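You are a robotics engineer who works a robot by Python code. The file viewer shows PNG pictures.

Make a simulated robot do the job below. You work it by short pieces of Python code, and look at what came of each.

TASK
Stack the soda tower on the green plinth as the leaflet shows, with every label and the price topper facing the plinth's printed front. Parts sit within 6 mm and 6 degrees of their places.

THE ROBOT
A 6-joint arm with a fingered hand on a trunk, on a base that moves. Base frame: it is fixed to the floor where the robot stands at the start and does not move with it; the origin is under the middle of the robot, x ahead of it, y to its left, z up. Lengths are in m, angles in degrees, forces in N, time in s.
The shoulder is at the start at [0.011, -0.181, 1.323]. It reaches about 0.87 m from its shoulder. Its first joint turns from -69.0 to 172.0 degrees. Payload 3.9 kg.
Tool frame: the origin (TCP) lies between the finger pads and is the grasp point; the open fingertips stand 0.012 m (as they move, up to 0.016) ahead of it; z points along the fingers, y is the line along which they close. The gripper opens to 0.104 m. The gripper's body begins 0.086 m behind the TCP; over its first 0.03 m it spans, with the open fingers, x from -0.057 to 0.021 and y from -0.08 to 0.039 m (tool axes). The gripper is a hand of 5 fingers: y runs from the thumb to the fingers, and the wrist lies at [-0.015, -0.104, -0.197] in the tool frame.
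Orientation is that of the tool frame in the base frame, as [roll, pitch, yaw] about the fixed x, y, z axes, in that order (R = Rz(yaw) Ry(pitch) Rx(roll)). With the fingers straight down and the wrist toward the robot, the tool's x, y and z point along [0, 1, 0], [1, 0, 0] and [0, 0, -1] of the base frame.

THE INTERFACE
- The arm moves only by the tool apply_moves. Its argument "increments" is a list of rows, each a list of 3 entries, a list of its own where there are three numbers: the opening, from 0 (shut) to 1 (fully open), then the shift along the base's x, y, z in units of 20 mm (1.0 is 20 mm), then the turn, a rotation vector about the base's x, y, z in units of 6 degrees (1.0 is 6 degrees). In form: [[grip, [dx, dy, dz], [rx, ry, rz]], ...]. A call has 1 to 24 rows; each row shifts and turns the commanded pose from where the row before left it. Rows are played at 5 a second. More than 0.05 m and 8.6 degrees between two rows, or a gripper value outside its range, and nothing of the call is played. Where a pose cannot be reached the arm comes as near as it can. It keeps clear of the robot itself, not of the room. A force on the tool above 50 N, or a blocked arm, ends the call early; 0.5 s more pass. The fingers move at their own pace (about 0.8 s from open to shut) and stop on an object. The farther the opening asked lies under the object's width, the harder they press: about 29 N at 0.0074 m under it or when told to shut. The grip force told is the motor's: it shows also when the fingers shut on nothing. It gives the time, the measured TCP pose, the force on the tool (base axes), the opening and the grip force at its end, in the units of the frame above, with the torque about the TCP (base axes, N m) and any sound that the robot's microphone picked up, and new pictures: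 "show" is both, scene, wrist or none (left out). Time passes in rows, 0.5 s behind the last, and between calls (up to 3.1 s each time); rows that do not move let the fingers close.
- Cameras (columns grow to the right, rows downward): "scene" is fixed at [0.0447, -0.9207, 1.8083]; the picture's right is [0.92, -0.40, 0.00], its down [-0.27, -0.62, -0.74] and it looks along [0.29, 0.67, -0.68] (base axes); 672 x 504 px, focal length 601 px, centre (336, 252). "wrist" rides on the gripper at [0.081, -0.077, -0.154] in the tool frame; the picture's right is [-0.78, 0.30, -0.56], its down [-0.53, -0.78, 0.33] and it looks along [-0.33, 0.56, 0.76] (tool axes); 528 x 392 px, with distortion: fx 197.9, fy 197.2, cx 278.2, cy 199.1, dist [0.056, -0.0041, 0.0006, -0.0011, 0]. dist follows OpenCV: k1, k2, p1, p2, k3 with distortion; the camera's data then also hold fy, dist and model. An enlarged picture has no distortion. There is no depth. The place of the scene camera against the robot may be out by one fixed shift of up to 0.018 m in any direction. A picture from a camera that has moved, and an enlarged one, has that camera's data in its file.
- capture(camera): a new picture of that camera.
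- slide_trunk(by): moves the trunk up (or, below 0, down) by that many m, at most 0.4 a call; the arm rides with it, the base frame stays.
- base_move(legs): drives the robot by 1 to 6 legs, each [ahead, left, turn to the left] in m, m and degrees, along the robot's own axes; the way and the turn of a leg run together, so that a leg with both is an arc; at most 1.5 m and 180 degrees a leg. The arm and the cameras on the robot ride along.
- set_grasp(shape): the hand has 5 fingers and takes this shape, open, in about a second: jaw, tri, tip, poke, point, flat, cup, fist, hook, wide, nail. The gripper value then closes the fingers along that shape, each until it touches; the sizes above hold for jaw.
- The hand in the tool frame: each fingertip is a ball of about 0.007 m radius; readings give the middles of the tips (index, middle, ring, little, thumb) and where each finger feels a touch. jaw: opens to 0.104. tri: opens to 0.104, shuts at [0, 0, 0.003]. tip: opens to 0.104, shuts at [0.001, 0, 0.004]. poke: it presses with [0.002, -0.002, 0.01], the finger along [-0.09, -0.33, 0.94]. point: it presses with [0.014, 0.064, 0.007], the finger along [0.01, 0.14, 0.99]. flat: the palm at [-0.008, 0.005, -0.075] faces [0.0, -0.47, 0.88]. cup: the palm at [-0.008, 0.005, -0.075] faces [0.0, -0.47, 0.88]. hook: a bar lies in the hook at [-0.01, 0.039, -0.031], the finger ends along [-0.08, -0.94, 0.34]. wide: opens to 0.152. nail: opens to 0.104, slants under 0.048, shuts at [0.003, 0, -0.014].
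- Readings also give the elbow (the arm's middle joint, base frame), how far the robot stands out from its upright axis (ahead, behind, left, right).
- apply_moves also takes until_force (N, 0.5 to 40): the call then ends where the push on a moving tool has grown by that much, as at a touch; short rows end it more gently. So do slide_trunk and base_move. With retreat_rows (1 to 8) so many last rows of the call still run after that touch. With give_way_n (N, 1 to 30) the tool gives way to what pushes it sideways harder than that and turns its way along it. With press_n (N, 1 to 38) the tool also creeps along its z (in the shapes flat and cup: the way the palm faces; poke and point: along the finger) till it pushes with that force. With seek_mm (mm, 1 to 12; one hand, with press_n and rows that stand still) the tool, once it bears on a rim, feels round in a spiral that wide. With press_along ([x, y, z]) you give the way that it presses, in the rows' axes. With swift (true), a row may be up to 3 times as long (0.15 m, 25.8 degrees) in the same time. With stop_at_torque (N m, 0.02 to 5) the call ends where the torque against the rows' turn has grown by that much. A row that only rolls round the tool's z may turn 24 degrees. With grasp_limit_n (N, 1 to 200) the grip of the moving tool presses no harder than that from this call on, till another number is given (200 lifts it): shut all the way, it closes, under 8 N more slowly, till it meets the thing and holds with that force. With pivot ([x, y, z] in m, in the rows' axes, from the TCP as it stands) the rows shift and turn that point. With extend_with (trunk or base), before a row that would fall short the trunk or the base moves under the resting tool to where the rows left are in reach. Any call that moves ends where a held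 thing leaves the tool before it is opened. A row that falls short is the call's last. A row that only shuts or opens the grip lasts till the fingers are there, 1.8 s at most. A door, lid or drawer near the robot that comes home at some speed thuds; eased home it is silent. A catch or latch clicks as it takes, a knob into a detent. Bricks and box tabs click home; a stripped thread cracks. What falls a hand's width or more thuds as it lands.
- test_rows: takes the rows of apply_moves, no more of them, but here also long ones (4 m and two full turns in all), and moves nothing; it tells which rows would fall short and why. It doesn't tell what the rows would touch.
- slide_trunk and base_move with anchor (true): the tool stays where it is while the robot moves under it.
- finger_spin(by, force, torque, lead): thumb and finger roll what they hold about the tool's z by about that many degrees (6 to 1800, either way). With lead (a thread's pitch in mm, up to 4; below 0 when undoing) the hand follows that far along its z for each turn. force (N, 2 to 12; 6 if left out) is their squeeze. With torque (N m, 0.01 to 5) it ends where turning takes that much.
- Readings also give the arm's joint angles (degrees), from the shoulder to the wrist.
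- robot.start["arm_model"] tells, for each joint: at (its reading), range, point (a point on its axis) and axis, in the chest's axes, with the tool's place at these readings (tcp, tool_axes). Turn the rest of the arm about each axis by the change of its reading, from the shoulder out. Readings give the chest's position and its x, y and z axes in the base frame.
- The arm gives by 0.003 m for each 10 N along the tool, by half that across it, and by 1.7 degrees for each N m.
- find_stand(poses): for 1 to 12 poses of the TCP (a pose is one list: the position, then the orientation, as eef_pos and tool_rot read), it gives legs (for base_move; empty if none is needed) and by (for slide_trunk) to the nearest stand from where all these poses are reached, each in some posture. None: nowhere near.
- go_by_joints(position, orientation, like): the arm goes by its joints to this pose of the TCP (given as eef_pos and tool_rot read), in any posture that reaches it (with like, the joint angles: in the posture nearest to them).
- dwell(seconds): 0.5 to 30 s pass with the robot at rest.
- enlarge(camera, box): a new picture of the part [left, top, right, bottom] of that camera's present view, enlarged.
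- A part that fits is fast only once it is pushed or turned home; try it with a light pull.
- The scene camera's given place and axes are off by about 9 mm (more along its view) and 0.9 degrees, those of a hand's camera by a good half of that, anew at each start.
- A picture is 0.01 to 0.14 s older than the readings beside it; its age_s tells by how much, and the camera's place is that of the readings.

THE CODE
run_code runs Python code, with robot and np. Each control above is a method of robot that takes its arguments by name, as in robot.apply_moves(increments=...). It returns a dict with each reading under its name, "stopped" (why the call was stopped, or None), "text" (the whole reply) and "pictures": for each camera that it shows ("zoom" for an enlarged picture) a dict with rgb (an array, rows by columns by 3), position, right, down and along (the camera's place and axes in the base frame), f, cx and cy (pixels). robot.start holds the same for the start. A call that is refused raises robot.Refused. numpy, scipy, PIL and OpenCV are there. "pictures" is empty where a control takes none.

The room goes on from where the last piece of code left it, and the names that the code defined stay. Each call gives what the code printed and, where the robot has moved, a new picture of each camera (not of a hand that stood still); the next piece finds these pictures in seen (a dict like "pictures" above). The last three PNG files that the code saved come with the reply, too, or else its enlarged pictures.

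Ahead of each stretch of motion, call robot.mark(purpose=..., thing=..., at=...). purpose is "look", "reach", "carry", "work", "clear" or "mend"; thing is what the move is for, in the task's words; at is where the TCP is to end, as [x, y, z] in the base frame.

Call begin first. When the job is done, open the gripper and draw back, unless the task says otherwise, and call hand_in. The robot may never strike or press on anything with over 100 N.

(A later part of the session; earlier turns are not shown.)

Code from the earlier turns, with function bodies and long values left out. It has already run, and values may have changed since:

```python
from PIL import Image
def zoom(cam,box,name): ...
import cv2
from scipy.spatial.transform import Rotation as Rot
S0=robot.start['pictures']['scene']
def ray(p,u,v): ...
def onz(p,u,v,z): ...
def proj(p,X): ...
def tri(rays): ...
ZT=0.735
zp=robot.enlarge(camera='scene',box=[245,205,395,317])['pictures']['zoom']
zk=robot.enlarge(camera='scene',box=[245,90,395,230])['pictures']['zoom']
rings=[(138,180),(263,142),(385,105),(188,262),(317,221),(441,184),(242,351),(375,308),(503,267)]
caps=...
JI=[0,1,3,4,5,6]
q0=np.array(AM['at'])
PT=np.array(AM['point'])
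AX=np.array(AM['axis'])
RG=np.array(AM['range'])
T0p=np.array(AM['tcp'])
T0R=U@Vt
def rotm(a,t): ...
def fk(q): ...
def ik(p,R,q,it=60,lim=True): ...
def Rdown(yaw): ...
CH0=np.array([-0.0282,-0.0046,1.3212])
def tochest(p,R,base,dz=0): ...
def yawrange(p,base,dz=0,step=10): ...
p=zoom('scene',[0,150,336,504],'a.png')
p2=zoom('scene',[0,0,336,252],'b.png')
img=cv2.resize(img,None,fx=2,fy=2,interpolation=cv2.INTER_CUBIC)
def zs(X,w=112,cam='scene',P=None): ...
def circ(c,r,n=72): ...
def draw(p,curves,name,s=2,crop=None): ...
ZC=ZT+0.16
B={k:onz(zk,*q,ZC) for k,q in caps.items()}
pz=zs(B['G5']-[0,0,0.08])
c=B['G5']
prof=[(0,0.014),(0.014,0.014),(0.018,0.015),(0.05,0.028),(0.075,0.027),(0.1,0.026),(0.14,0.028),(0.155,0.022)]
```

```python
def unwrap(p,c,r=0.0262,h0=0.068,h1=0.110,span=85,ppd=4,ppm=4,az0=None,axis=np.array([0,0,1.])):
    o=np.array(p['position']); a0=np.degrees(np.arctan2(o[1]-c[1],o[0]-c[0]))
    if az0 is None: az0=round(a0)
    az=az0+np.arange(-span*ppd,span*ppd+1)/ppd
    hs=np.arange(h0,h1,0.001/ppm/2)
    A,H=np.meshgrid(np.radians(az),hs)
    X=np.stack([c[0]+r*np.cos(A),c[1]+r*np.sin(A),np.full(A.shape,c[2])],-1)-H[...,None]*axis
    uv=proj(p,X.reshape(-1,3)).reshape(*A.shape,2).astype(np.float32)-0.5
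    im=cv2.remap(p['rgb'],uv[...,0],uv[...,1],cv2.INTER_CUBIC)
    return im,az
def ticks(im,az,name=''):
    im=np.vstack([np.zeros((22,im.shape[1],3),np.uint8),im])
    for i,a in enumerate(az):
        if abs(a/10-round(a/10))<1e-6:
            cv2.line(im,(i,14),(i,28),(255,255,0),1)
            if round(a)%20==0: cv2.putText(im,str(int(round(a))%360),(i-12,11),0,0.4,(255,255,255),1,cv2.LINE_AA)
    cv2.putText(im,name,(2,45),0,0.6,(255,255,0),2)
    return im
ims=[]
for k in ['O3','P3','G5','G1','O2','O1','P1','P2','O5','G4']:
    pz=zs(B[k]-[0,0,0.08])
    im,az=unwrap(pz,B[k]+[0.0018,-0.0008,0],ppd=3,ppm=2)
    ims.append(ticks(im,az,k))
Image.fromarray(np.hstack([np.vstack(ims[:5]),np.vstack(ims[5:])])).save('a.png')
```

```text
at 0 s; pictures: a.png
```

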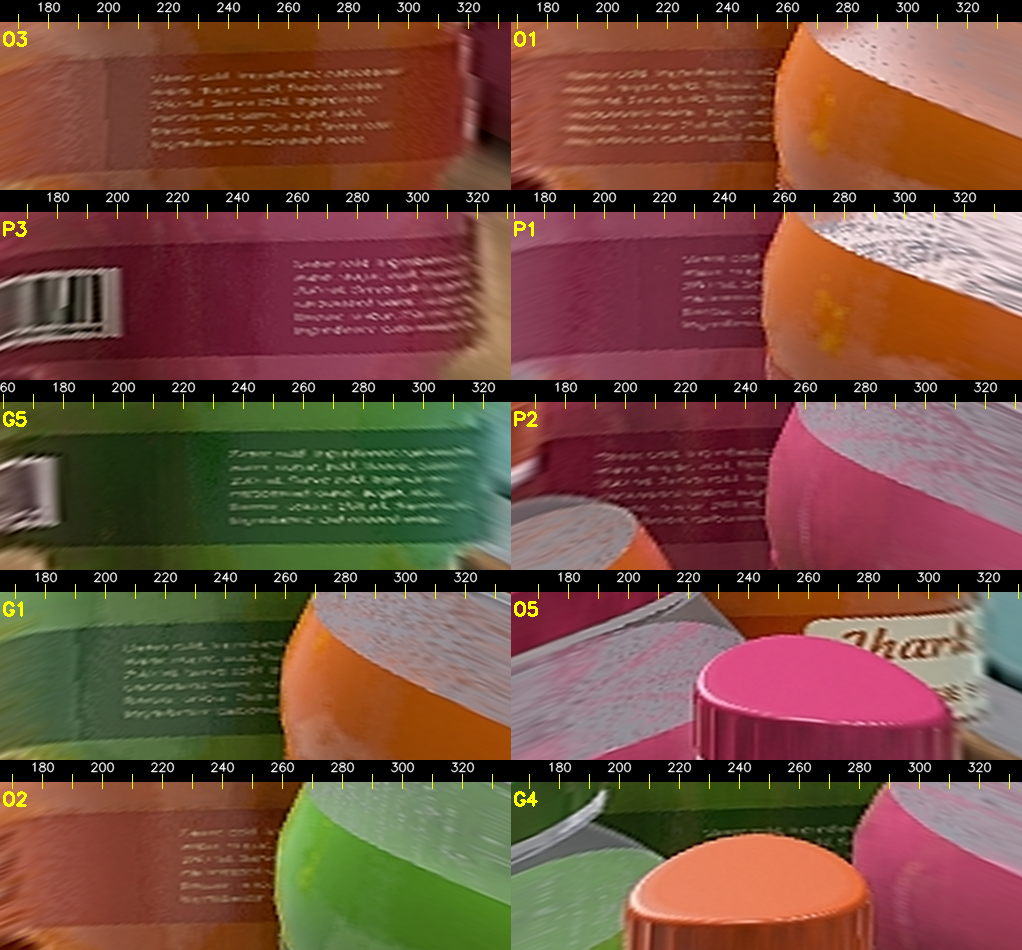

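```python
import time
AXn=AX/np.maximum(np.linalg.norm(AX,axis=1,keepdims=True),1e-9)
def skew(a): return np.array([[0,-a[2],a[1]],[a[2],0,-a[0]],[-a[1],a[0],0]])
KS=[skew(a) for a in AXn]
def fkb(Q):
    n=len(Q);R=np.tile(np.eye(3),(n,1,1));p=np.zeros((n,3));pts=[];axs=[]
    for i in JI:
        pts.append(R@PT[i]+p);axs.append(R@AXn[i])
        t=np.radians(Q[:,i]-q0[i])[:,None,None]
        Ri=np.eye(3)+np.sin(t)*KS[i]+(1-np.cos(t))*(KS[i]@KS[i])
        p=p+np.einsum('nij,nj->ni',R,PT[i]-Ri@PT[i]);R=R@Ri
    return R@T0p+p,R@T0R,np.stack(pts,1),np.stack(axs,1)
def ikb(P,R,Q,it=12,lim=None):
    Q=Q.copy()
    for _ in range(it+1):
        pp,RR,pts,axs=fkb(Q)
        e=np.c_[P-pp,0.3*Rot.from_matrix(R@RR.transpose(0,2,1)).as_rotvec()]
        if _==it:break
        J=np.concatenate([np.cross(axs,pp[:,None]-pts),0.3*axs],2).transpose(0,2,1)
        dq=np.einsum('nji,nj->ni',J,np.linalg.solve(J@J.transpose(0,2,1)+1e-4*np.eye(6),e[...,None])[...,0])
        dq*=np.minimum(1,0.35/np.maximum(np.abs(dq).max(1,keepdims=True),1e-9))
        Q[:,JI]+=np.degrees(dq)
        Q[:,3]=np.maximum(Q[:,3],2)
    return Q,np.linalg.norm(e,axis=1)<5e-4
LO=RG[:,0]+[3,3,0,12,3,3,3];HI=RG[:,1]-[3,3,0,3,3,3,3]
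gx=np.arange(0.15,0.86,0.025);gy=np.arange(-0.75,0.31,0.025);yaws=np.arange(-80,281,10)
GX,GY=np.meshgrid(gx,gy,indexing='ij')
def ymap(zrel):
    P=np.c_[GX.ravel(),GY.ravel(),np.full(GX.size,zrel)]
    n=len(P);Q=np.tile(q0,(n,1))
    for s in np.linspace(0,1,6)[1:]:
        Q,ok=ikb(T0p+(P-T0p)*s,np.tile(Rdown(90),(n,1,1)),Q,6)
    F=np.zeros((n,len(yaws)),bool);QQ=np.zeros((n,len(yaws),7))
    i0=list(yaws).index(90)
    for rng in (range(i0,len(yaws)),range(i0,-1,-1)):
        q=Q.copy()
        for i in rng:
            q,ok=ikb(P,np.tile(Rdown(yaws[i]),(n,1,1)),q,6)
            F[:,i]=ok&np.all((q>=LO)&(q<=HI),1)&(q[:,5]<-20);QQ[:,i]=q
    return F.reshape(*GX.shape,-1),QQ.reshape(*GX.shape,-1,7)
t=time.time()
MAPS={z:ymap(z) for z in (-0.46,-0.41,-0.36,-0.31,-0.26)}
print(time.time()-t)
for z in (-0.46,-0.36,-0.26):
    F=MAPS[z][0];print('zrel',z);print('      '+' '.join('%9.2f'%y for y in gy[::4]))
    for i in range(0,len(gx),2):
        print('%.2f  '%gx[i]+' '.join(('%4d:%-4d'%(yaws[F[i,j]].min(),yaws[F[i,j]].max()) if F[i,j].any() else '    -    ') for j in range(0,len(gy),4)))
```

```text
18.95216202735901
zrel -0.46
          -0.75     -0.65     -0.55     -0.45     -0.35     -0.25     -0.15     -0.05      0.05      0.15      0.25
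0.15    90:90       -         -      -40:-10      -       50:70    200:200      -         -         -         -    
0.20    70:90       -      -60:-40      -         -       50:130   170:190      -         -         -         -    
0.25   -50:80       -        0:0        -      -20:80    -30:210   110:190      -         -         -         -    
0.30      -       90:130      -         -      -20:110   -20:200   110:180      -         -         -         -    
0.35      -      -60:120   -40:60    -20:90    -20:200   -20:200   100:180   170:180      -         -         -    
0.40      -      -40:110   -80:160   -30:190   -20:190   -20:190   100:180   150:180      -         -         -    
0.45      -      -20:90    -50:140   -40:200   -30:190   -20:190    90:190   140:190      -         -         -    
0.50      -         -      -30:120   -50:160   -80:210   -30:190   -30:190   130:200      -         -         -    
0.55      -         -        0:100   -30:140   -40:170   -40:200   -30:210   120:210   180:200      -         -    
0.60      -         -         -        0:120   -10:150   -10:170     0:180   110:180   160:170      -         -    
0.65      -         -         -       30:90     20:120    20:140    20:150    90:150   140:150      -         -    
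0.70      -         -         -         -       60:80     50:110    60:120    80:120      -         -         -    
0.75      -         -         -         -         -         -         -         -         -         -         -    
0.80      -         -         -         -         -         -         -         -         -         -         -    
0.85      -         -         -         -         -         -         -         -         -         -         -    
zrel -0.36
          -0.75     -0.65     -0.55     -0.45     -0.35     -0.25     -0.15     -0.05      0.05      0.15      0.25
0.15      -         -         -         -         -         -         -         -         -         -         -    
0.20   -80:-60      -         -         -      260:280      -         -         -         -         -         -    
0.25   -50:100      -      210:250   240:280   220:240   200:220      -         -         -         -         -    
0.30   -60:100   130:160   -40:170   200:270    20:220   180:210   180:180      -         -         -         -    
0.35     0:90    120:140   -10:0      10:20     10:200    40:190   140:170      -         -         -         -    
0.40   -20:30     90:130   -30:170     0:190    10:190     0:180   110:160      -         -         -         -    
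0.45     0:60    -40:110   -30:160     0:180     0:180     0:180   100:160      -         -         -         -    
0.50      -      -20:100   -50:140   -20:170   -10:180     0:170    90:170   140:160      -         -         -    
0.55      -         -      -20:120   -50:160   -20:180   -10:180    70:170   130:180      -         -         -    
0.60      -         -        0:100   -20:140   -30:170   -30:190   -30:200   120:200   170:190      -         -    
0.65      -         -         -       10:110     0:140     0:160     0:170   100:170   150:170      -         -    
0.70      -         -         -         -       30:110    20:130    30:140    80:150   130:140      -         -    
0.75      -         -         -         -         -       60:100    70:110      -         -         -         -    
0.80      -         -         -         -         -         -         -         -         -         -         -    
0.85      -         -         -         -         -         -         -         -         -         -         -    
zrel -0.26
          -0.75     -0.65     -0.55     -0.45     -0.35     -0.25     -0.15     -0.05      0.05      0.15      0.25
0.15      -         -         -         -         -         -         -         -         -         -         -    
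0.20   -80:-80      -         -         -         -         -         -         -         -         -         -    
0.25      -      210:210      -         -      250:280      -         -         -         -         -         -    
0.30   -70:100   150:160   200:200   220:220   210:250   200:210      -         -         -         -         -    
0.35   -40:100   130:150   170:230   190:250   190:200   170:200      -         -         -         -         -    
0.40   -20:90    -20:140    10:10    -30:180    60:160    20:180      -         -         -         -         -    
0.45   -10:70    -50:120    10:160     0:170    50:170    20:170   100:100      -         -         -         -    
0.50    20:50    -30:110   -10:150    20:160    30:160    20:160    90:110      -         -         -         -    
0.55      -      -10:90    -30:130   -10:160    10:160    10:160    80:140   140:140      -         -         -    
0.60      -         -      -10:110   -30:150   -10:180     0:160    60:160   130:170   180:200      -         -    
0.65      -         -       20:90      0:120   -10:150   -10:170   -10:180   110:180   160:180      -         -    
0.70      -         -         -       30:100    20:120    10:140    20:150    90:160   140:150      -         -    
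0.75      -         -         -         -       50:90     50:110    50:120    70:120      -         -         -    
0.80      -         -         -         -         -         -         -         -         -         -         -    
0.85      -         -         -         -         -         -         -         -         -         -         -
at 0 s; pictures: none, as the robot has not moved
```

```python
RINGS={}
for n,q in zip(['FL','ML','BL','FM','MM','BM','FR','MR','BR'],rings): RINGS[n]=onz(zp,*q,ZT+0.036)[:2]
TE0=np.array([0.2258,0.6501]);TE1=np.array([0.3345,-0.4759]);tn=np.array([TE0[1]-TE1[1],TE1[0]-TE0[0]]);tn/=np.linalg.norm(tn)
cor=np.array([[0.10,0.095],[0.10,-0.095],[-0.14,0.095],[-0.14,-0.095]])
def standok(x,y,h,m=0.045):
    c,s=np.cos(np.radians(h)),np.sin(np.radians(h));P=cor@np.array([[c,s],[-s,c]])+[x,y]
    if ((P-TE0)@tn).max()+0.06>-m: return False
    if np.hypot(x-0.25,y-0.62)<0.285+0.03+0.04: return False
    if 0.79+0.106*x-y<0.285+0.04: return False
    return True
def yset(p,st,zrel):
    x,y,h=st;c,s=np.cos(np.radians(h)),np.sin(np.radians(h))
    d=np.array(p[:2])-[x,y];u=c*d[0]+s*d[1]+0.028;v=-s*d[0]+c*d[1]+0.005
    i=int(round((u-gx[0])/0.025));j=int(round((v-gy[0])/0.025))
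    if not(0<=i<len(gx) and 0<=j<len(gy)): return np.zeros(len(yaws),bool)
    return MAPS[zrel][0][i,j]
def bothz(p,st,zl): 
    f=np.ones(len(yaws),bool)
    for z in zl: f&=yset(p,st,z)
    return f
def feas(fa,fb,D):
    best=0
    for d in (D,D-360):
        k=int(round(d/10))
        if abs(k)>=len(yaws):continue
        n=(fa[:len(yaws)-k]&fb[k:]).sum() if k>=0 else (fa[-k:]&fb[:k]).sum()
        best=max(best,n)
    return best
DEL={'O3':163,'O2':151,'O1':192,'O5':223,'O4':170,'G1':170,'G5':142,'G4':149,'G3':170,'G2':170,'P3':118,'P2':187,'P1':151,'P4':170}
res=[]
for x in np.arange(-0.1,0.16,0.02):
  for y in np.arange(0.0,0.5,0.02):
    for h in range(-10,81,5):
      if not standok(x,y,h):continue
      st=(x,y,h)
      ft={t:bothz(RINGS[t],st,(-0.46,-0.41,-0.36,-0.31)) for t in RINGS}
      fp={k:bothz(B[k],st,(-0.46,-0.41,-0.36,-0.31)) for k in B}
      sc={}
      for k in DEL:
        ts=['FL','BL','MM','FR','BR'] if k[0]=='O' else (['ML','FM','BM','MR'] if k[0]=='G' else ['MM'])
        l=[t for t in ts if feas(fp[k],ft[t],DEL[k])>0]
        if l: sc[k]=l
      res.append((len(sc),sum(len(v) for v in sc.values()),st,sc))
res.sort(key=lambda r:(-r[0],-r[1]))
for r in res[:12]: print(r[0],r[1],np.round(r[2],2),r[3])
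for k in DEL:
    l=[r for r in res if k in r[3]]
    print(k,len(l),[ (np.round(r[2],2).tolist(),r[3][k]) for r in l[:2]])
```

```text
8 13 [-0.06  0.4  25.  ] {'O3': ['BL', 'MM', 'BR'], 'O2': ['BL', 'MM', 'BR'], 'O1': ['BL', 'BR'], 'G1': ['ML'], 'G5': ['ML'], 'G4': ['ML'], 'P3': ['MM'], 'P2': ['MM']}
7 14 [-0.06  0.38 25.  ] {'O3': ['FL', 'BL', 'MM'], 'O2': ['BL', 'BR'], 'O1': ['BL', 'BR'], 'G1': ['ML', 'BM'], 'G5': ['ML', 'BM'], 'G4': ['ML', 'BM'], 'P3': ['MM']}
7 10 [-0.08  0.36 30.  ] {'O3': ['BL', 'MM'], 'O2': ['BL', 'MM'], 'O1': ['BR'], 'G1': ['ML', 'BM'], 'G5': ['ML'], 'G4': ['ML'], 'P3': ['MM']}
7 10 [-0.04  0.36 25.  ] {'O3': ['BL', 'MM', 'BR'], 'O1': ['BL', 'BR'], 'G1': ['BM'], 'G5': ['BM'], 'G4': ['BM'], 'P3': ['MM'], 'P2': ['MM']}
7 7 [-0.04  0.34 35.  ] {'O3': ['BL'], 'O2': ['BL'], 'O1': ['BL'], 'G1': ['ML'], 'G5': ['ML'], 'G4': ['ML'], 'G3': ['ML']}
6 16 [ 0.    0.12 50.  ] {'O3': ['FL', 'BL', 'MM'], 'O2': ['FL', 'BL', 'MM'], 'G1': ['ML', 'FM', 'BM'], 'G5': ['ML', 'FM', 'BM'], 'G4': ['ML', 'FM', 'BM'], 'P3': ['MM']}
6 14 [ 0.    0.08 55.  ] {'O3': ['FL', 'BL', 'MM'], 'O2': ['FL', 'BL', 'MM'], 'G1': ['ML', 'FM', 'BM'], 'G5': ['ML', 'FM', 'BM'], 'G4': ['FM'], 'P3': ['MM']}
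6 13 [-0.08  0.34 30.  ] {'O3': ['FL', 'BL', 'MM', 'BR'], 'O2': ['FL', 'BL', 'MM', 'BR'], 'G1': ['ML', 'BM'], 'G5': ['ML'], 'G4': ['ML'], 'P3': ['MM']}
6 13 [ 0.04  0.04 55.  ] {'O3': ['FL', 'BL', 'MM'], 'O2': ['MM'], 'G1': ['ML', 'FM', 'BM'], 'G5': ['ML', 'FM', 'BM'], 'G4': ['FM', 'BM'], 'P3': ['MM']}
6 12 [ 0.    0.04 60.  ] {'O3': ['FL', 'BL', 'MM'], 'O2': ['FL', 'BL', 'MM'], 'G1': ['FM', 'BM'], 'G5': ['FM', 'BM'], 'G4': ['FM'], 'P3': ['MM']}
6 12 [ 0.02  0.04 60.  ] {'O3': ['FL', 'BL', 'MM'], 'O2': ['FL', 'BL', 'MM'], 'G1': ['ML', 'BM'], 'G5': ['ML', 'BM'], 'G4': ['BM'], 'P3': ['MM']}
6 10 [-0.06  0.26 35.  ] {'O3': ['BL', 'MM'], 'O2': ['BL', 'MM'], 'G1': ['ML', 'BM'], 'G5': ['ML', 'BM'], 'G4': ['ML'], 'P3': ['MM']}
O3 683 [([-0.06, 0.4, 25.0], ['BL', 'MM', 'BR']), ([-0.06, 0.38, 25.0], ['FL', 'BL', 'MM'])]
O2 305 [([-0.06, 0.4, 25.0], ['BL', 'MM', 'BR']), ([-0.06, 0.38, 25.0], ['BL', 'BR'])]
O1 140 [([-0.06, 0.4, 25.0], ['BL', 'BR']), ([-0.06, 0.38, 25.0], ['BL', 'BR'])]
O5 5 [([-0.02, 0.36, 20.0], ['BR']), ([0.0, 0.36, 20.0], ['BR'])]
O4 0 []
G1 416 [([-0.06, 0.4, 25.0], ['ML']), ([-0.06, 0.38, 25.0], ['ML', 'BM'])]
G5 353 [([-0.06, 0.4, 25.0], ['ML']), ([-0.06, 0.38, 25.0], ['ML', 'BM'])]
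G4 172 [([-0.06, 0.4, 25.0], ['ML']), ([-0.06, 0.38, 25.0], ['ML', 'BM'])]
G3 2 [([-0.04, 0.34, 35.0], ['ML']), ([0.0, 0.16, 55.0], ['ML'])]
G2 0 []
P3 424 [([-0.06, 0.4, 25.0], ['MM']), ([-0.06, 0.38, 25.0], ['MM'])]
P2 14 [([-0.06, 0.4, 25.0], ['MM']), ([-0.04, 0.36, 25.0], ['MM'])]
P1 0 []
P4 0 []
at 0 s; pictures: none, as the robot has not moved
```

```python
def rows_between(p0,R0,p1,R1,g,n=None):
    dp=(np.array(p1)-np.array(p0))/0.02; rv=Rot.from_matrix(R1@R0.T).as_rotvec()*180/np.pi/6
    n=n or 1
    return [[g,(dp/n).tolist(),(rv/n).tolist()] for _ in range(n)]
st=robot.start
p0=np.array(st['eef_pos']);R0=Rot.from_euler('xyz',st['tool_rot'],degrees=True).as_matrix()
for (x,y,z,ye) in [(0.55,-0.15,-0.46,-50),(0.55,-0.15,-0.46,230),(0.4,-0.3,-0.435,220),(0.4,-0.3,-0.435,-50),(0.5,-0.35,-0.46,-100),(0.45,-0.15,-0.46,0)]:
    p=CH0+[x,y,z]
    rows=rows_between(p0,R0,p,Rdown(90),1,2)
    n=int(abs(ye-90)/10)
    rows+=[[1,[0,0,0],[0,0,np.sign(ye-90)*10/6]] for _ in range(n)]
    r=robot.test_rows(increments=rows)
    print((x,y,z,ye),r['text'],'\n')
```

```text
(0.55, -0.15, -0.46, -50) would fall short: row 2, 3, 4, 5, 6, 7, 8, 9, 10, 11, 12, 13, 14, 15, 16 (row 2: the arm would meet the robot's body; short by 0.018 m and 0.0 degrees; no clear posture reaches the last pose from here; it does with the base 0.212 m ahead and 0.212 to the left and the trunk moved by -0.15; it does with the tool turned by [10.0, -12.0, 0.0] degrees about the base axes; with extend_with the robot looks for a place from which the rows are in reach)
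fingertips at the last pose, as now bent (base frame): [[0.48, -0.196, 0.861], [0.468, -0.184, 0.86], [0.457, -0.171, 0.864], [0.449, -0.158, 0.883], [0.566, -0.116, 0.861]] 

(0.55, -0.15, -0.46, 230) would fall short: row 2, 3, 16 (row 2: the arm would meet the robot's body; short by 0.018 m and 0.0 degrees; the last pose is in reach with the trunk moved by -0.05 m; with extend_with the robot looks for a place from which the rows are in reach)
fingertips at the last pose, as now bent (base frame): [[0.472, -0.121, 0.861], [0.482, -0.108, 0.86], [0.493, -0.095, 0.864], [0.505, -0.085, 0.883], [0.566, -0.192, 0.861]] 

(0.4, -0.3, -0.435, 220) would fall short: row 14, 15 (row 14: joint 5 at its end (1 is at the shoulder); short by 0.002 m and 8.0 degrees; the last pose is in reach with the trunk moved by -0.1 m; with extend_with the robot looks for a place from which the rows are in reach)
fingertips at the last pose, as now bent (base frame): [[0.329, -0.263, 0.886], [0.341, -0.252, 0.885], [0.354, -0.241, 0.889], [0.367, -0.233, 0.908], [0.408, -0.349, 0.886]] 

(0.4, -0.3, -0.435, -50) would fall short: row 7, 8, 9, 10, 11, 12, 13, 14, 15, 16 (row 7: the arm would meet the robot's body; short by 0.0 m and 6.0 degrees; no clear posture reaches the last pose from here; it does with the base 0.071 m ahead and 0.071 to the left and the trunk moved by -0.15; it does with the tool turned by [19.0, -23.0, 0.0] degrees about the base axes; with extend_with the robot looks for a place from which the rows are in reach)
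fingertips at the last pose, as now bent (base frame): [[0.33, -0.346, 0.886], [0.318, -0.334, 0.885], [0.307, -0.321, 0.889], [0.299, -0.308, 0.908], [0.416, -0.266, 0.886]] 

(0.5, -0.35, -0.46, -100) would fall short: row 21 (row 21: joint 6 at its end (1 is at the shoulder); short by 0.002 m and 10.0 degrees; the last pose is in reach with the trunk moved by -0.35 m; with extend_with the robot looks for a place from which the rows are in reach)
fingertips at the last pose, as now bent (base frame): [[0.412, -0.35, 0.861], [0.414, -0.333, 0.86], [0.417, -0.316, 0.864], [0.422, -0.302, 0.883], [0.529, -0.364, 0.861]] 

(0.45, -0.15, -0.46, 0) would fall short: row 2, 3, 4, 5, 6, 7, 8, 9, 10, 11 (row 2: the arm would meet the robot's body; short by 0.076 m and 0.0 degrees; no clear posture reaches the last pose from here; it does with the base 0.0 m ahead and 0.1 to the left; it does with the tool turned by [15.0, 0.0, 0.0] degrees about the base axes; with extend_with the robot looks for a place from which the rows are in reach)
fingertips at the last pose, as now bent (base frame): [[0.426, -0.212, 0.861], [0.409, -0.213, 0.86], [0.392, -0.213, 0.864], [0.377, -0.211, 0.883], [0.421, -0.095, 0.861]]
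at 0 s; pictures: scene, wrist
```

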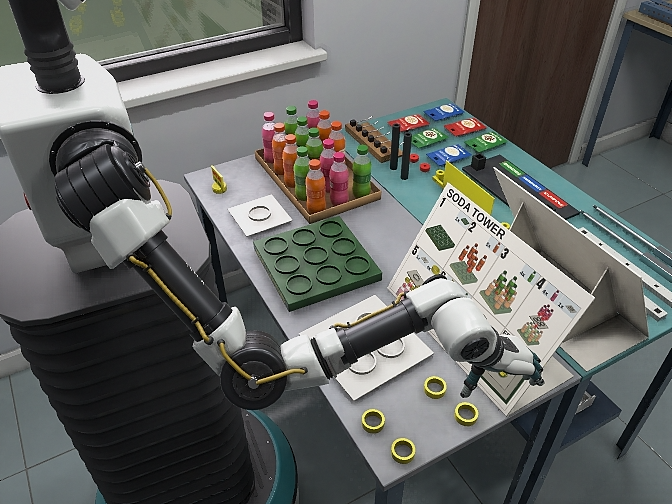

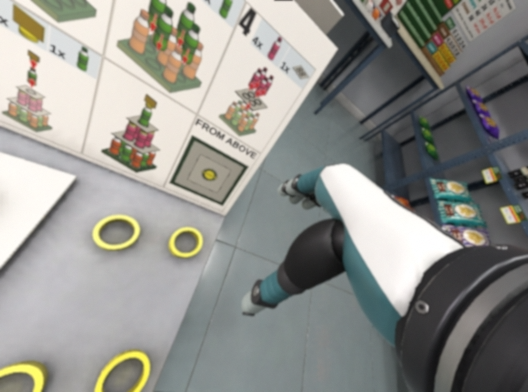

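```python
import re
def solve(pc,Rc_yaw):
    Q=q0[None].copy()
    for s in np.linspace(0,1,9)[1:]:
        Q,ok=ikb((T0p+(np.array(pc)-T0p)*s)[None],Rdown(90+(Rc_yaw-90)*s)[None],Q,6)
    return Q[0],ok[0]
t=time.time();SAMP=[]
for z in (-0.46,-0.33):
  for x in (0.38,0.46,0.54,0.62):
    for yw in (-10,30,70,110,150,180):
        ys=-0.40
        p=CH0+[x,ys,z]
        rows=rows_between(p0,R0,p,Rdown(yw),1,2)+[[1,[0,1,0],[0,0,0]]]*22
        tx=robot.test_rows(increments=rows)['text']
        m=re.search(r'\(row (\d+): ([^;]*); short by ([\d.]+) m and ([\d.]+)',tx)
        if m:
            k=int(m.group(1));y=ys+0.02*max(k-2,0)
            q,ok=solve([x,y,z],yw);pp,RR,pts,axs=fk(q)
            SAMP.append((x,y,z,yw,k,m.group(2),float(m.group(3)),q))
            print(x,round(y,2),z,yw,k,m.group(2)[:32],m.group(3),m.group(4),ok,np.round(q[JI]).astype(int),pts[2].round(3))
        else: print(x,z,yw,'free')
print(time.time()-t)
```

```text
0.38 -0.3 -0.46 -10 7 the arm would meet the robot's b 0.017 0.0 True [   3   -6   97  -43 -104   91] [ 0.087 -0.145 -0.326]
0.38 -0.3 -0.46 30 7 the arm would meet the robot's b 0.019 0.0 True [ -8  -3 111 -34 -82  58] [ 0.02 -0.16 -0.33]
0.38 -0.26 -0.46 70 9 the arm would meet the robot's b 0.005 0.0 True [-15   0 120 -12 -70  21] [-0.02  -0.179 -0.325]
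0.38 -0.18 -0.46 110 13 the arm would meet the robot's b 0.012 0.0 True [-14  -2 124  11 -76 -21] [-0.011 -0.164 -0.327]
0.38 -0.12 -0.46 150 16 the arm would meet the robot's b 0.017 0.0 True [ -5  -3 119  29 -94 -54] [ 0.04  -0.158 -0.33 ]
0.38 -0.1 -0.46 180 17 the arm would meet the robot's b 0.006 0.0 True [   4   -5  110   35 -110  -76] [ 0.092 -0.15  -0.325]
0.46 -0.26 -0.46 -10 9 the arm would meet the robot's b 0.006 0.0 True [  17  -10   79  -46 -102   96] [ 0.161 -0.12  -0.302]
0.46 -0.28 -0.46 30 8 the arm would meet the robot's b 0.01 0.0 True [  5  -6  96 -37 -82  59] [ 0.098 -0.145 -0.324]
0.46 -0.26 -0.46 70 9 the arm would meet the robot's b 0.005 0.0 True [ -1   0 107 -12 -71  20] [ 0.061 -0.178 -0.33 ]
0.46 -0.18 -0.46 110 13 the arm would meet the robot's b 0.009 0.0 True [  0  -2 111  11 -76 -20] [ 0.069 -0.167 -0.329]
0.46 -0.08 -0.46 150 18 the arm would meet the robot's b 0.005 0.0 True [  9 -10 103  22 -92 -56] [ 0.118 -0.119 -0.316]
0.46 -0.06 -0.46 180 19 the arm would meet the robot's b 0.005 0.0 True [  18  -10   92   29 -106  -78] [ 0.167 -0.12  -0.3  ]
0.54 -0.2 -0.46 -10 12 the arm would meet the robot's b 0.006 0.0 True [ 33 -14  53 -47 -98 107] [ 0.237 -0.096 -0.252]
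0.54 -0.22 -0.46 30 11 the arm would meet the robot's b 0.022 0.0 True [ 19 -12  76 -45 -78  65] [ 0.171 -0.107 -0.295]
0.54 -0.18 -0.46 70 13 the arm would meet the robot's b 0.022 0.0 True [ 12 -13  89 -25 -67  22] [ 0.136 -0.106 -0.308]
0.54 -0.12 -0.46 110 16 the arm would meet the robot's b 0.013 0.0 True [ 14 -11  93   2 -72 -21] [ 0.145 -0.113 -0.307]
0.54 -0.04 -0.46 150 20 the arm would meet the robot's b 0.02 0.0 True [ 23 -13  82  18 -84 -55] [ 0.191 -0.102 -0.284]
0.54 -0.4 -0.46 180 2 the arm is stretched 0.015 13.0 False [  60   25   14   45  -94 -120] [ 0.313 -0.317 -0.123]
0.62 -0.4 -0.46 -10 2 the arm is stretched 0.006 5.0 False [ 63   6   2 -37 -68 110] [ 0.345 -0.212 -0.123]
0.62 -0.16 -0.46 30 14 the arm would meet the robot's b 0.009 0.0 True [ 36 -15  47 -49 -74  78] [ 0.25  -0.089 -0.24 ]
0.62 -0.14 -0.46 70 15 the arm would meet the robot's b 0.021 0.0 True [ 27 -14  66 -30 -61  30] [ 0.21  -0.096 -0.272]
0.62 -0.08 -0.46 110 18 the arm would meet the robot's b 0.01 0.0 True [ 28 -13  70  -1 -63 -17] [ 0.218 -0.101 -0.268]
0.62 -0.4 -0.46 150 2 the arm is stretched 0.024 13.0 False [ 55  24  25  50 -80 -89] [ 0.303 -0.311 -0.148]
0.62 -0.4 -0.46 180 2 the arm is stretched 0.045 38.0 False [  67   21    6   41  -90 -117] [ 0.334 -0.298 -0.091]
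0.38 -0.4 -0.33 -10 2 joint 5 at its end (1 is at the  0.029 14.0 True [  11   17  112  -25 -125   82] [ 0.128 -0.273 -0.304]
0.38 -0.3 -0.33 30 7 the arm would meet the robot's b 0.008 0.0 True [   3   -4  127  -36 -105   42] [ 0.085 -0.156 -0.327]
0.38 -0.4 -0.33 70 2 the arm can't take that pose fro 0.049 5.0 False [-24  63 134  31 -69  57] [ 0.005 -0.471 -0.149]
0.38 -0.4 -0.33 110 2 the arm can't take that pose fro 0.067 6.0 False [-24  80 126  75 -39   4] [ 0.042 -0.503 -0.063]
0.38 -0.4 -0.33 150 2 the arm can't take that pose fro 0.029 8.0 False [-27 100 106 132 -40 -68] [ 0.092 -0.502  0.042]
0.38 -0.16 -0.33 180 14 joint 5 at its end (1 is at the  0.008 0.0 True [  11   17  127   66 -118  -50] [ 0.129 -0.273 -0.303]
0.46 -0.4 -0.33 -10 2 joint 5 at its end (1 is at the  0.007 4.0 True [  24   12   93  -29 -118   81] [ 0.198 -0.246 -0.281]
0.46 -0.26 -0.33 30 9 the arm would meet the robot's b 0.014 0.0 True [ 15 -12 110 -44 -99  44] [ 0.15  -0.11  -0.304]
0.46 -0.22 -0.33 70 11 the arm would meet the robot's b 0.009 0.0 True [  9 -11 122 -22 -94   9] [ 0.122 -0.113 -0.314]
0.46 -0.14 -0.33 110 15 the arm would meet the robot's b 0.02 0.0 True [  11  -15  124   -1 -100  -22] [ 0.129 -0.094 -0.307]
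0.46 -0.08 -0.33 150 18 the arm would meet the robot's b 0.019 0.0 True [  18  -14  117   20 -113  -47] [ 0.165 -0.1   -0.296]
0.46 -0.2 -0.33 180 12 joint 5 at its end (1 is at the  0.011 1.0 True [  24   18  107   64 -117  -59] [ 0.193 -0.282 -0.273]
0.54 -0.2 -0.33 -10 12 the arm would meet the robot's b 0.012 0.0 True [  37  -16   70  -53 -113   92] [ 0.255 -0.084 -0.233]
0.54 -0.22 -0.33 30 11 the arm would meet the robot's b 0.022 0.0 True [ 26 -15  91 -46 -95  51] [ 0.206 -0.092 -0.273]
0.54 -0.2 -0.33 70 12 the arm would meet the robot's b 0.013 0.0 True [ 21 -12 104 -23 -89  13] [ 0.181 -0.109 -0.291]
0.54 -0.12 -0.33 110 16 the arm would meet the robot's b 0.021 0.0 True [ 22 -14 107  -2 -94 -20] [ 0.187 -0.096 -0.285]
0.54 -0.04 -0.33 150 20 the arm would meet the robot's b 0.023 0.0 True [  29  -16   97   16 -104  -48] [ 0.221 -0.084 -0.26 ]
0.54 -0.2 -0.33 180 12 joint 5 at its end (1 is at the  0.02 1.0 True [  38   12   84   53 -116  -70] [ 0.262 -0.246 -0.234]
0.62 -0.1 -0.33 -10 17 the arm would meet the robot's b 0.018 0.0 True [  61  -22   24  -43 -105  116] [ 0.323 -0.054 -0.12 ]
0.62 -0.18 -0.33 30 13 the arm would meet the robot's b 0.005 0.0 True [ 39 -16  67 -46 -90  61] [ 0.263 -0.086 -0.226]
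0.62 -0.16 -0.33 70 14 the arm would meet the robot's b 0.007 0.0 True [ 32 -15  83 -27 -81  20] [ 0.236 -0.095 -0.253]
0.62 -0.08 -0.33 110 18 the arm would meet the robot's b 0.015 0.0 True [ 34 -16  85  -4 -84 -16] [ 0.241 -0.085 -0.245]
0.62 0.02 -0.33 150 23 the arm would meet the robot's b 0.02 0.0 True [ 44 -19  70  14 -90 -47] [ 0.277 -0.07  -0.204]
0.62 -0.4 -0.33 180 2 the arm is stretched 0.026 26.0 False [  76   23    9   37 -101 -113] [ 0.342 -0.306 -0.041]
25.825755834579468
at 0 s; pictures: scene, wrist
```

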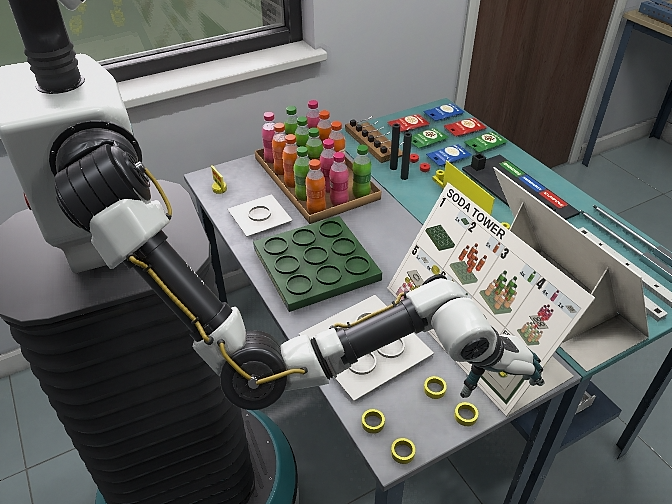

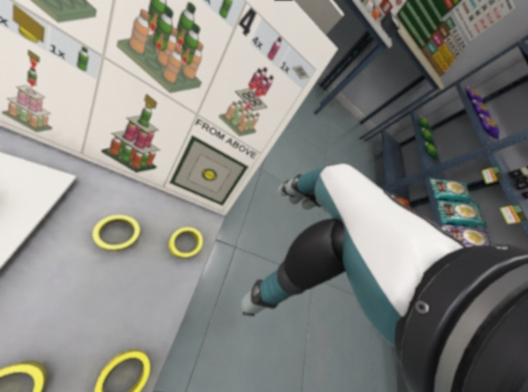

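```python
def q1min(qa): return np.interp(qa,[-30,-15,0,5,10,15,22,33,44,61,80],[4,2,2,-3,-7,-9,-10,-12,-15,-18,-20])
def margin(Q):
    Q=np.atleast_2d(Q)
    m=np.minimum(Q-RG[:,0],RG[:,1]-Q)[:,JI].min(1)
    m=np.minimum(m,Q[:,1]-q1min(Q[:,0]))
    m=np.minimum(m,(Q[:,3]-10)*0.4)
    m=np.minimum(m,-Q[:,5]-20)
    return m
gx=np.arange(0.30,0.80,0.02);gy=np.arange(-0.70,0.16,0.02);yaws=np.arange(-70,251,10);gz=np.arange(-0.46,-0.03,0.025)
GX,GY=np.meshgrid(gx,gy,indexing='ij')
def ymap(zrel):
    P=np.c_[GX.ravel(),GY.ravel(),np.full(GX.size,zrel)]
    n=len(P);Q=np.tile(q0,(n,1));Pm=np.array([0.6,-0.25,zrel])
    for s in np.linspace(0,1,4)[1:]:
        Q,ok=ikb(np.tile(T0p+(Pm-T0p)*s,(n,1)),np.tile(Rdown(90),(n,1,1)),Q,5)
    for s in np.linspace(0,1,6)[1:]:
        Q,ok=ikb(Pm+(P-Pm)*s,np.tile(Rdown(90),(n,1,1)),Q,4)
    M=np.zeros((n,len(yaws)))
    i0=list(yaws).index(90)
    for rng in (range(i0,len(yaws)),range(i0,-1,-1)):
        q=Q.copy()
        for i in rng:
            q,ok=ikb(P,np.tile(Rdown(yaws[i]),(n,1,1)),q,5)
            M[:,i]=np.where(ok,margin(q),-20)
    return M.reshape(*GX.shape,-1)
t=time.time()
MM=np.stack([ymap(z) for z in gz],2)
print(time.time()-t,MM.shape)
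for k in (0,4,8,12,14):
    F=MM[:,:,k]>2;print('zrel',gz[k].round(3));print('      '+' '.join('%9.2f'%y for y in gy[::4]))
    for i in range(0,len(gx),3):
        print('%.2f  '%gx[i]+' '.join(('%4d:%-4d'%(yaws[F[i,j]].min(),yaws[F[i,j]].max()) if F[i,j].any() else '    -    ') for j in range(0,len(gy),4)))
```

```text
55.23724937438965 (25, 43, 18, 33)
zrel -0.46
          -0.70     -0.62     -0.54     -0.46     -0.38     -0.30     -0.22     -0.14     -0.06      0.02      0.10
0.30   -60:100   -70:20     30:30    -20:50    -20:90     60:210   110:200   160:180      -         -         -    
0.36   -40:90    -70:130   -50:200   -30:200   -20:200    60:200   100:190   160:180      -         -         -    
0.42      -      -40:120   -70:160   -40:190   -30:190   -20:190   110:190   160:180      -         -         -    
0.48    20:50    -20:100   -40:130   -60:170   -40:220   -30:190   100:190   140:190      -         -         -    
0.54      -         -      -10:110   -30:140   -40:170   -50:190   -50:210   120:220   170:220      -         -    
0.60      -         -         -        0:110   -10:140   -10:160   -10:170   110:180   150:180   180:180      -    
0.66      -         -         -         -       30:110    20:130    20:140    90:150   130:150      -         -    
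0.72      -         -         -         -         -         -       70:90     80:100      -         -         -    
0.78      -         -         -         -         -         -         -         -         -         -         -    
zrel -0.36
          -0.70     -0.62     -0.54     -0.46     -0.38     -0.30     -0.22     -0.14     -0.06      0.02      0.10
0.30   120:120   140:180      -      -10:250    20:250   200:210   160:160      -         -         -         -    
0.36   -20:110   120:160   -10:10     10:200    10:200    50:200   100:190   150:160      -         -         -    
0.42   -30:100   -60:140   -30:170     0:180     0:190     0:190   100:180   140:160      -         -         -    
0.48      -      -40:120   -60:150   -20:170   -10:180     0:180    90:170   130:170      -         -         -    
0.54      -      -10:100   -30:130   -50:160   -20:180   -10:180    80:180   120:170   170:180      -         -    
0.60      -       70:70      0:110   -20:130   -30:160   -30:180   -30:190   110:200   150:200   190:200      -    
0.66      -         -         -       20:100    10:130     0:150     0:160    90:170   130:170   160:160      -    
0.72      -         -         -         -       50:90     40:110    40:130    40:130   110:130      -         -    
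0.78      -         -         -         -         -         -         -         -         -         -         -    
zrel -0.26
          -0.70     -0.62     -0.54     -0.46     -0.38     -0.30     -0.22     -0.14     -0.06      0.02      0.10
0.30      -      -70:-60   200:200   220:220   220:250   210:220   190:210      -         -         -         -    
0.36   -70:120   -70:-20   -70:180   180:190   180:190   180:200   160:190      -         -         -         -    
0.42   -40:110   -50:150    10:160   -20:150    50:180    70:180   110:170      -         -         -         -    
0.48   -20:90    -50:130   -20:160    20:160    30:170    30:170    80:160      -         -         -         -    
0.54    10:20    -20:110   -40:140   -10:160    10:160    10:160    70:150   120:140      -         -         -    
0.60      -       10:30    -10:120   -30:140   -40:170   -10:170     0:160   110:160   150:170   190:210      -    
0.66      -         -       20:90     10:120     0:140   -10:160   -10:170    90:180   130:180   160:170      -    
0.72      -         -         -       50:70     30:110    30:120    30:140    30:140   110:140   140:140      -    
0.78      -         -         -         -         -         -         -         -         -         -         -    
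zrel -0.16
          -0.70     -0.62     -0.54     -0.46     -0.38     -0.30     -0.22     -0.14     -0.06      0.02      0.10
0.30      -      -70:-70      -      220:220   220:220   210:210      -         -         -         -         -    
0.36   110:120   150:150   170:170   180:250   190:190   180:190   160:190      -         -         -         -    
0.42   -50:90     10:140   140:150   -20:160    10:170   140:170   130:160      -         -         -         -    
0.48   -20:90    -50:130    30:140    10:150    70:160   100:160      -         -         -         -         -    
0.54    10:70    -20:110   -10:140    30:140    70:140   100:140      -         -         -         -         -    
0.60      -       10:40    -10:120   -30:140    10:150    20:140    20:130   100:120      -         -         -    
0.66      -         -       20:90      0:120   -10:140   -10:160   -10:170    80:180   120:180   160:180      -    
0.72      -         -         -       50:70     30:110    20:120    20:140    30:140   100:150   130:140      -    
0.78      -         -         -         -         -         -       80:80     90:90       -         -         -    
zrel -0.11
          -0.70     -0.62     -0.54     -0.46     -0.38     -0.30     -0.22     -0.14     -0.06      0.02      0.10
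0.30      -         -         -         -      210:250   200:210      -         -         -         -         -    
0.36   110:110   -70:140      -      180:250     0:190   170:190   150:180      -         -         -         -    
0.42   -50:100    20:130   140:140   -10:160    60:170    90:170   130:160      -         -         -         -    
0.48   -20:90    -50:120    40:130    60:140    80:150   110:150      -         -         -         -         -    
0.54      -      -20:100     0:140    60:130    90:130      -         -         -         -         -         -    
0.60      -       20:40    -10:110   -30:140    20:130    40:120    40:70     90:90       -         -         -    
0.66      -         -       30:30     10:110     0:140   -10:150   -10:170    70:180   120:180   150:170      -    
0.72      -         -         -       60:60     30:100    30:120    30:130    30:140   100:140   130:140      -    
0.78      -         -         -         -         -         -         -         -         -         -         -
at 0 s; pictures: none, as the robot has not moved
```

```python
from scipy.ndimage import map_coordinates
ST=np.array([(x,y,h,dz) for x in np.arange(-0.2,0.16,0.02) for y in np.arange(-0.1,0.5,0.02) for h in range(-10,81,5) if standok(x,y,h) for dz in (0.03,-0.02,-0.07,-0.12)])
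print(len(ST))
def marg_at(p,ST):  # -> (nst, nyaw) margins, yaw relative to heading
    c,s=np.cos(np.radians(ST[:,2])),np.sin(np.radians(ST[:,2]))
    dx=p[0]-ST[:,0];dy=p[1]-ST[:,1]
    u=c*dx+s*dy+0.028;v=-s*dx+c*dy+0.005;w=p[2]-1.3212-ST[:,3]
    co=np.stack([(u-gx[0])/0.02,(v-gy[0])/0.02,np.maximum((w-gz[0])/0.025,0)])
    return np.stack([map_coordinates(MM[...,k],co,order=1,cval=-20) for k in range(len(yaws))],1)
def pairm(ma,mb,D):
    best=np.full(len(ma),-20.);arg=np.zeros((len(ma),2))
    for d in (D,D-360):
        k=int(round(d/10))
        if abs(k)>=len(yaws):continue
        if k>=0: m=np.minimum(ma[:,:len(yaws)-k],mb[:,k:]);y=yaws[:len(yaws)-k]
        else: m=np.minimum(ma[:,-k:],mb[:,:k]);y=yaws[-k:]
        b=m.max(1);u=b>best;best[u]=b[u];arg[u,0]=y[m.argmax(1)][u];arg[u,1]=d
    return best,arg
def col(p,z0,z1):
    ms=[marg_at([p[0],p[1],z],ST) for z in (z0,z0+0.04)]
    m=np.minimum(*ms)
    hi=marg_at([p[0],p[1],z1],ST).max(1)
    return np.minimum(m,hi[:,None])
MB={k:col(B[k],0.89,1.06) for k in B}
MR={t:col(RINGS[t],0.917,1.08) for t in RINGS}
OT=['FL','BL','MM','FR','BR'];GT=['ML','FM','BM','MR']
PM={(k,t):pairm(MB[k],MR[t],DEL[k]) for k in B for t in (OT if k[0]=='O' else GT if k[0]=='G' else [])}
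for (k,t),(m,a) in PM.items():
    i=m.argmax();print(k,t,(m>2).sum(),m[i].round(1),ST[i].round(2),a[i])
```

```text
25876
O1 FL 151 9.5 [-0.14  0.24 50.   -0.07] [ 20. 192.]
O1 BL 1213 16.8 [-0.16  0.44 45.   -0.07] [ 140. -168.]
O1 MM 299 13.4 [-0.1   0.44 30.   -0.02] [ 160. -168.]
O1 FR 54 9.9 [-0.12  0.42 25.    0.03] [ 150. -168.]
O1 BR 738 16.1 [-0.14  0.44 30.   -0.02] [ 150. -168.]
O2 FL 1330 16.7 [-0.08  0.06 65.   -0.12] [ 40. 151.]
O2 BL 1880 17.8 [-0.02  0.   75.   -0.02] [ 30. 151.]
O2 MM 765 13.7 [-0.1   0.1  55.   -0.12] [ 40. 151.]
O2 FR 94 11.3 [-0.18  0.18 45.   -0.12] [ 60. 151.]
O2 BR 448 12.1 [-0.1   0.44 25.    0.03] [ 170. -209.]
G1 ML 2503 18.0 [ 0.04 -0.08 80.   -0.02] [ 10. 170.]
G1 FM 869 16.6 [-0.04 -0.04 70.   -0.07] [ 30. 170.]
G1 BM 2019 14.8 [-0.04  0.02 65.   -0.02] [ 10. 170.]
G1 MR 695 14.9 [-0.14  0.32 40.   -0.02] [  0. 170.]
O3 FL 3627 24.5 [-0.06  0.02 70.    0.03] [ 20. 163.]
O3 BL 4797 21.8 [-0.02 -0.04 75.    0.03] [ 10. 163.]
O3 MM 2806 19.6 [-0.12  0.02 65.   -0.02] [ 20. 163.]
O3 FR 902 15.2 [-0.06 -0.1  65.   -0.12] [ 30. 163.]
O3 BR 2031 15.7 [-0.14  0.14 50.   -0.07] [  0. 163.]
G2 ML 30 6.8 [-0.    0.14 60.   -0.12] [ 50. 170.]
G2 FM 0 -0.1 [-0.1   0.44 25.   -0.12] [ 40. 170.]
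G2 BM 7 4.8 [-0.04  0.4  35.   -0.02] [ 160. -190.]
G2 MR 0 1.8 [-0.06  0.42 20.   -0.07] [ 140. -190.]
G3 ML 205 12.1 [-0.06  0.24 50.   -0.07] [ 30. 170.]
G3 FM 6 4.0 [-0.08  0.28 35.   -0.12] [ 50. 170.]
G3 BM 62 7.9 [-0.04  0.16 55.   -0.12] [ 40. 170.]
G3 MR 4 5.8 [-0.06  0.42 20.   -0.07] [ 160. -190.]
G4 ML 1083 19.2 [ 0.06 -0.02 75.   -0.07] [ 40. 149.]
G4 FM 174 10.6 [-0.1   0.2  45.   -0.12] [ 70. 149.]
G4 BM 506 13.0 [-0.02  0.1  55.   -0.12] [ 40. 149.]
G4 MR 86 10.0 [-0.1   0.18 45.   -0.12] [ 60. 149.]
O4 FL 5 4.9 [-0.06  0.44 25.   -0.07] [ 50. 170.]
O4 BL 55 11.2 [ 0.02  0.24 50.   -0.07] [ 30. 170.]
O4 MM 5 3.4 [-0.1   0.36 35.   -0.12] [ 70. 170.]
O4 FR 0 -5.0 [-0.06  0.42 20.   -0.07] [ 70. 170.]
O4 BR 1 3.8 [-0.    0.32 35.   -0.07] [ 50. 170.]
O5 FL 0 0.5 [-0.06  0.44 25.   -0.12] [ 20. 223.]
O5 BL 84 9.7 [-0.04  0.38 35.   -0.07] [ 140. -137.]
O5 MM 2 4.5 [-0.06  0.44 25.   -0.07] [ 130. -137.]
O5 FR 0 0.3 [-0.06  0.44 10.   -0.12] [ 120. -137.]
O5 BR 114 12.4 [-0.1   0.4  35.   -0.07] [ 100. -137.]
G5 ML 2089 23.3 [-0.02  0.14 55.   -0.02] [ 50. 142.]
G5 FM 583 15.3 [-0.06  0.22 35.   -0.07] [ 60. 142.]
G5 BM 1428 19.9 [-0.02  0.32 35.   -0.02] [ 40. 142.]
G5 MR 550 14.3 [-0.   -0.02 55.   -0.12] [ 60. 142.]
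at 0 s; pictures: none, as the robot has not moved
```

```python
import itertools
def bestsets(ks,ts,top=6,mask=None):
    out=[]
    for perm in itertools.permutations(ts,len(ks)):
        m=np.min([PM[(k,t)][0] for k,t in zip(ks,perm)],0)
        if mask is not None: m=np.where(mask,m,-20)
        i=m.argmax();out.append((m[i].round(1),perm,ST[i].round(2).tolist(),[PM[(k,t)][1][i].tolist() for k,t in zip(ks,perm)]))
    out.sort(key=lambda r:-r[0])
    for r in out[:top]:print(ks,r)
bestsets(['O3','O2','O1'],['FL','MM','FR'])
bestsets(['O3','O2','O1'],['FL','MM','FR'],mask=ST[:,1]<0.37)
bestsets(['O3','O2','O1','O5'],OT)
bestsets(['O3','O2','O1','O5','O4'],OT,3)
bestsets(['O5','O4'],OT,3)
bestsets(['G1','G4','G5'],GT,3)
bestsets(['G1','G4','G3'],GT,3)
bestsets(['G2','G3'],GT,3)
```

```text
['O3', 'O2', 'O1'] (np.float64(5.6), ('MM', 'FL', 'FR'), [-0.18, 0.42, 25.0, -0.07], [[0.0, 163.0], [20.0, 151.0], [140.0, -168.0]])
['O3', 'O2', 'O1'] (np.float64(4.9), ('FL', 'MM', 'FR'), [-0.14, 0.42, 25.0, -0.02], [[10.0, 163.0], [10.0, 151.0], [140.0, -168.0]])
['O3', 'O2', 'O1'] (np.float64(3.2), ('FR', 'FL', 'MM'), [-0.14, 0.4, 25.0, -0.12], [[30.0, 163.0], [10.0, 151.0], [160.0, -168.0]])
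['O3', 'O2', 'O1'] (np.float64(2.9), ('FL', 'FR', 'MM'), [-0.08, 0.44, 10.0, -0.07], [[-20.0, 163.0], [190.0, -209.0], [180.0, -168.0]])
['O3', 'O2', 'O1'] (np.float64(1.4), ('MM', 'FR', 'FL'), [-0.08, 0.44, 10.0, -0.07], [[-20.0, 163.0], [190.0, -209.0], [190.0, -168.0]])
['O3', 'O2', 'O1'] (np.float64(-0.2), ('FR', 'MM', 'FL'), [-0.12, 0.44, 25.0, -0.02], [[160.0, -197.0], [-10.0, 151.0], [170.0, -168.0]])
['O3', 'O2', 'O1'] (np.float64(1.2), ('MM', 'FL', 'FR'), [-0.14, 0.36, 25.0, -0.07], [[-20.0, 163.0], [20.0, 151.0], [150.0, -168.0]])
['O3', 'O2', 'O1'] (np.float64(0.4), ('FL', 'MM', 'FR'), [-0.14, 0.34, 30.0, -0.07], [[0.0, 163.0], [10.0, 151.0], [30.0, 192.0]])
['O3', 'O2', 'O1'] (np.float64(0.2), ('FL', 'FR', 'MM'), [-0.14, 0.36, 30.0, -0.02], [[10.0, 163.0], [30.0, 151.0], [150.0, -168.0]])
['O3', 'O2', 'O1'] (np.float64(0.2), ('FR', 'FL', 'MM'), [-0.14, 0.36, 30.0, -0.02], [[20.0, 163.0], [20.0, 151.0], [150.0, -168.0]])
['O3', 'O2', 'O1'] (np.float64(-3.3), ('FR', 'MM', 'FL'), [-0.08, 0.36, 25.0, -0.02], [[190.0, -197.0], [0.0, 151.0], [170.0, -168.0]])
['O3', 'O2', 'O1'] (np.float64(-5.0), ('MM', 'FR', 'FL'), [-0.1, 0.34, 25.0, -0.02], [[-10.0, 163.0], [30.0, 151.0], [160.0, -168.0]])
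['O3', 'O2', 'O1', 'O5'] (np.float64(2.7), ('FL', 'MM', 'BL', 'BR'), [-0.1, 0.36, 35.0, -0.07], [[40.0, 163.0], [40.0, 151.0], [170.0, -168.0], [90.0, -137.0]])
['O3', 'O2', 'O1', 'O5'] (np.float64(2.7), ('MM', 'FL', 'BL', 'BR'), [-0.1, 0.36, 35.0, -0.07], [[20.0, 163.0], [60.0, 151.0], [170.0, -168.0], [90.0, -137.0]])
['O3', 'O2', 'O1', 'O5'] (np.float64(2.5), ('MM', 'BL', 'FL', 'BR'), [-0.06, 0.44, 20.0, 0.03], [[-30.0, 163.0], [190.0, -209.0], [180.0, -168.0], [90.0, -137.0]])
['O3', 'O2', 'O1', 'O5'] (np.float64(2.0), ('FL', 'BL', 'MM', 'BR'), [-0.06, 0.44, 20.0, -0.02], [[30.0, 163.0], [200.0, -209.0], [170.0, -168.0], [110.0, -137.0]])
['O3', 'O2', 'O1', 'O5'] (np.float64(2.0), ('BL', 'FL', 'MM', 'BR'), [-0.1, 0.36, 35.0, -0.07], [[0.0, 163.0], [60.0, 151.0], [0.0, 192.0], [90.0, -137.0]])
['O3', 'O2', 'O1', 'O5'] (np.float64(2.0), ('BL', 'MM', 'FL', 'BR'), [-0.06, 0.44, 20.0, -0.02], [[-10.0, 163.0], [200.0, -209.0], [190.0, -168.0], [110.0, -137.0]])
['O3', 'O2', 'O1', 'O5', 'O4'] (np.float64(-5.0), ('FL', 'BL', 'MM', 'BR', 'FR'), [-0.06, 0.42, 20.0, -0.07], [[40.0, 163.0], [200.0, -209.0], [180.0, -168.0], [120.0, -137.0], [70.0, 170.0]])
['O3', 'O2', 'O1', 'O5', 'O4'] (np.float64(-5.0), ('FL', 'BL', 'BR', 'MM', 'FR'), [-0.06, 0.42, 20.0, -0.07], [[40.0, 163.0], [200.0, -209.0], [160.0, -168.0], [130.0, -137.0], [70.0, 170.0]])
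['O3', 'O2', 'O1', 'O5', 'O4'] (np.float64(-5.0), ('FL', 'MM', 'BL', 'BR', 'FR'), [-0.06, 0.42, 20.0, -0.07], [[40.0, 163.0], [200.0, -209.0], [180.0, -168.0], [120.0, -137.0], [70.0, 170.0]])
['O5', 'O4'] (np.float64(4.9), ('BR', 'FL'), [-0.06, 0.44, 25.0, -0.07], [[130.0, -137.0], [50.0, 170.0]])
['O5', 'O4'] (np.float64(4.5), ('MM', 'FL'), [-0.06, 0.44, 25.0, -0.07], [[130.0, -137.0], [50.0, 170.0]])
['O5', 'O4'] (np.float64(1.4), ('BR', 'MM'), [-0.1, 0.36, 35.0, -0.12], [[110.0, -137.0], [70.0, 170.0]])
['G1', 'G4', 'G5'] (np.float64(7.8), ('ML', 'MR', 'BM'), [-0.02, 0.0, 60.0, -0.12], [[0.0, 170.0], [70.0, 149.0], [30.0, 142.0]])
['G1', 'G4', 'G5'] (np.float64(7.8), ('BM', 'MR', 'ML'), [-0.02, 0.0, 60.0, -0.12], [[0.0, 170.0], [70.0, 149.0], [30.0, 142.0]])
['G1', 'G4', 'G5'] (np.float64(7.3), ('ML', 'FM', 'BM'), [-0.02, 0.0, 65.0, -0.12], [[0.0, 170.0], [60.0, 149.0], [50.0, 142.0]])
['G1', 'G4', 'G3'] (np.float64(2.9), ('ML', 'BM', 'FM'), [-0.1, 0.44, 25.0, -0.12], [[0.0, 170.0], [0.0, 149.0], [50.0, 170.0]])
['G1', 'G4', 'G3'] (np.float64(2.8), ('ML', 'FM', 'MR'), [-0.1, 0.28, 35.0, -0.12], [[-10.0, 170.0], [60.0, 149.0], [60.0, 170.0]])
['G1', 'G4', 'G3'] (np.float64(2.3), ('BM', 'ML', 'MR'), [-0.12, 0.26, 40.0, -0.12], [[-10.0, 170.0], [30.0, 149.0], [60.0, 170.0]])
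['G2', 'G3'] (np.float64(3.1), ('BM', 'ML'), [-0.04, 0.22, 50.0, -0.12], [[50.0, 170.0], [40.0, 170.0]])
['G2', 'G3'] (np.float64(2.7), ('ML', 'BM'), [-0.04, 0.22, 50.0, -0.12], [[40.0, 170.0], [40.0, 170.0]])
['G2', 'G3'] (np.float64(-0.9), ('MR', 'ML'), [-0.08, 0.32, 35.0, -0.07], [[60.0, 170.0], [30.0, 170.0]])
at 0 s; pictures: none, as the robot has not moved
```

```python
a=zs([0.38,0.33,0.74],56);Image.fromarray(a['rgb']).save('a.png')
b=zs([0.39,-0.26,0.74],84);Image.fromarray(b['rgb']).save('b.png')
c=zs([0.37,0.04,0.76],84);Image.fromarray(c['rgb']).save('c.png')
print(a['f'],b['f'],a['rgb'].shape)
```

```text
7213.7 4809.1 (504, 672, 3)
at 0 s; pictures: a.png, b.png, c.png
```

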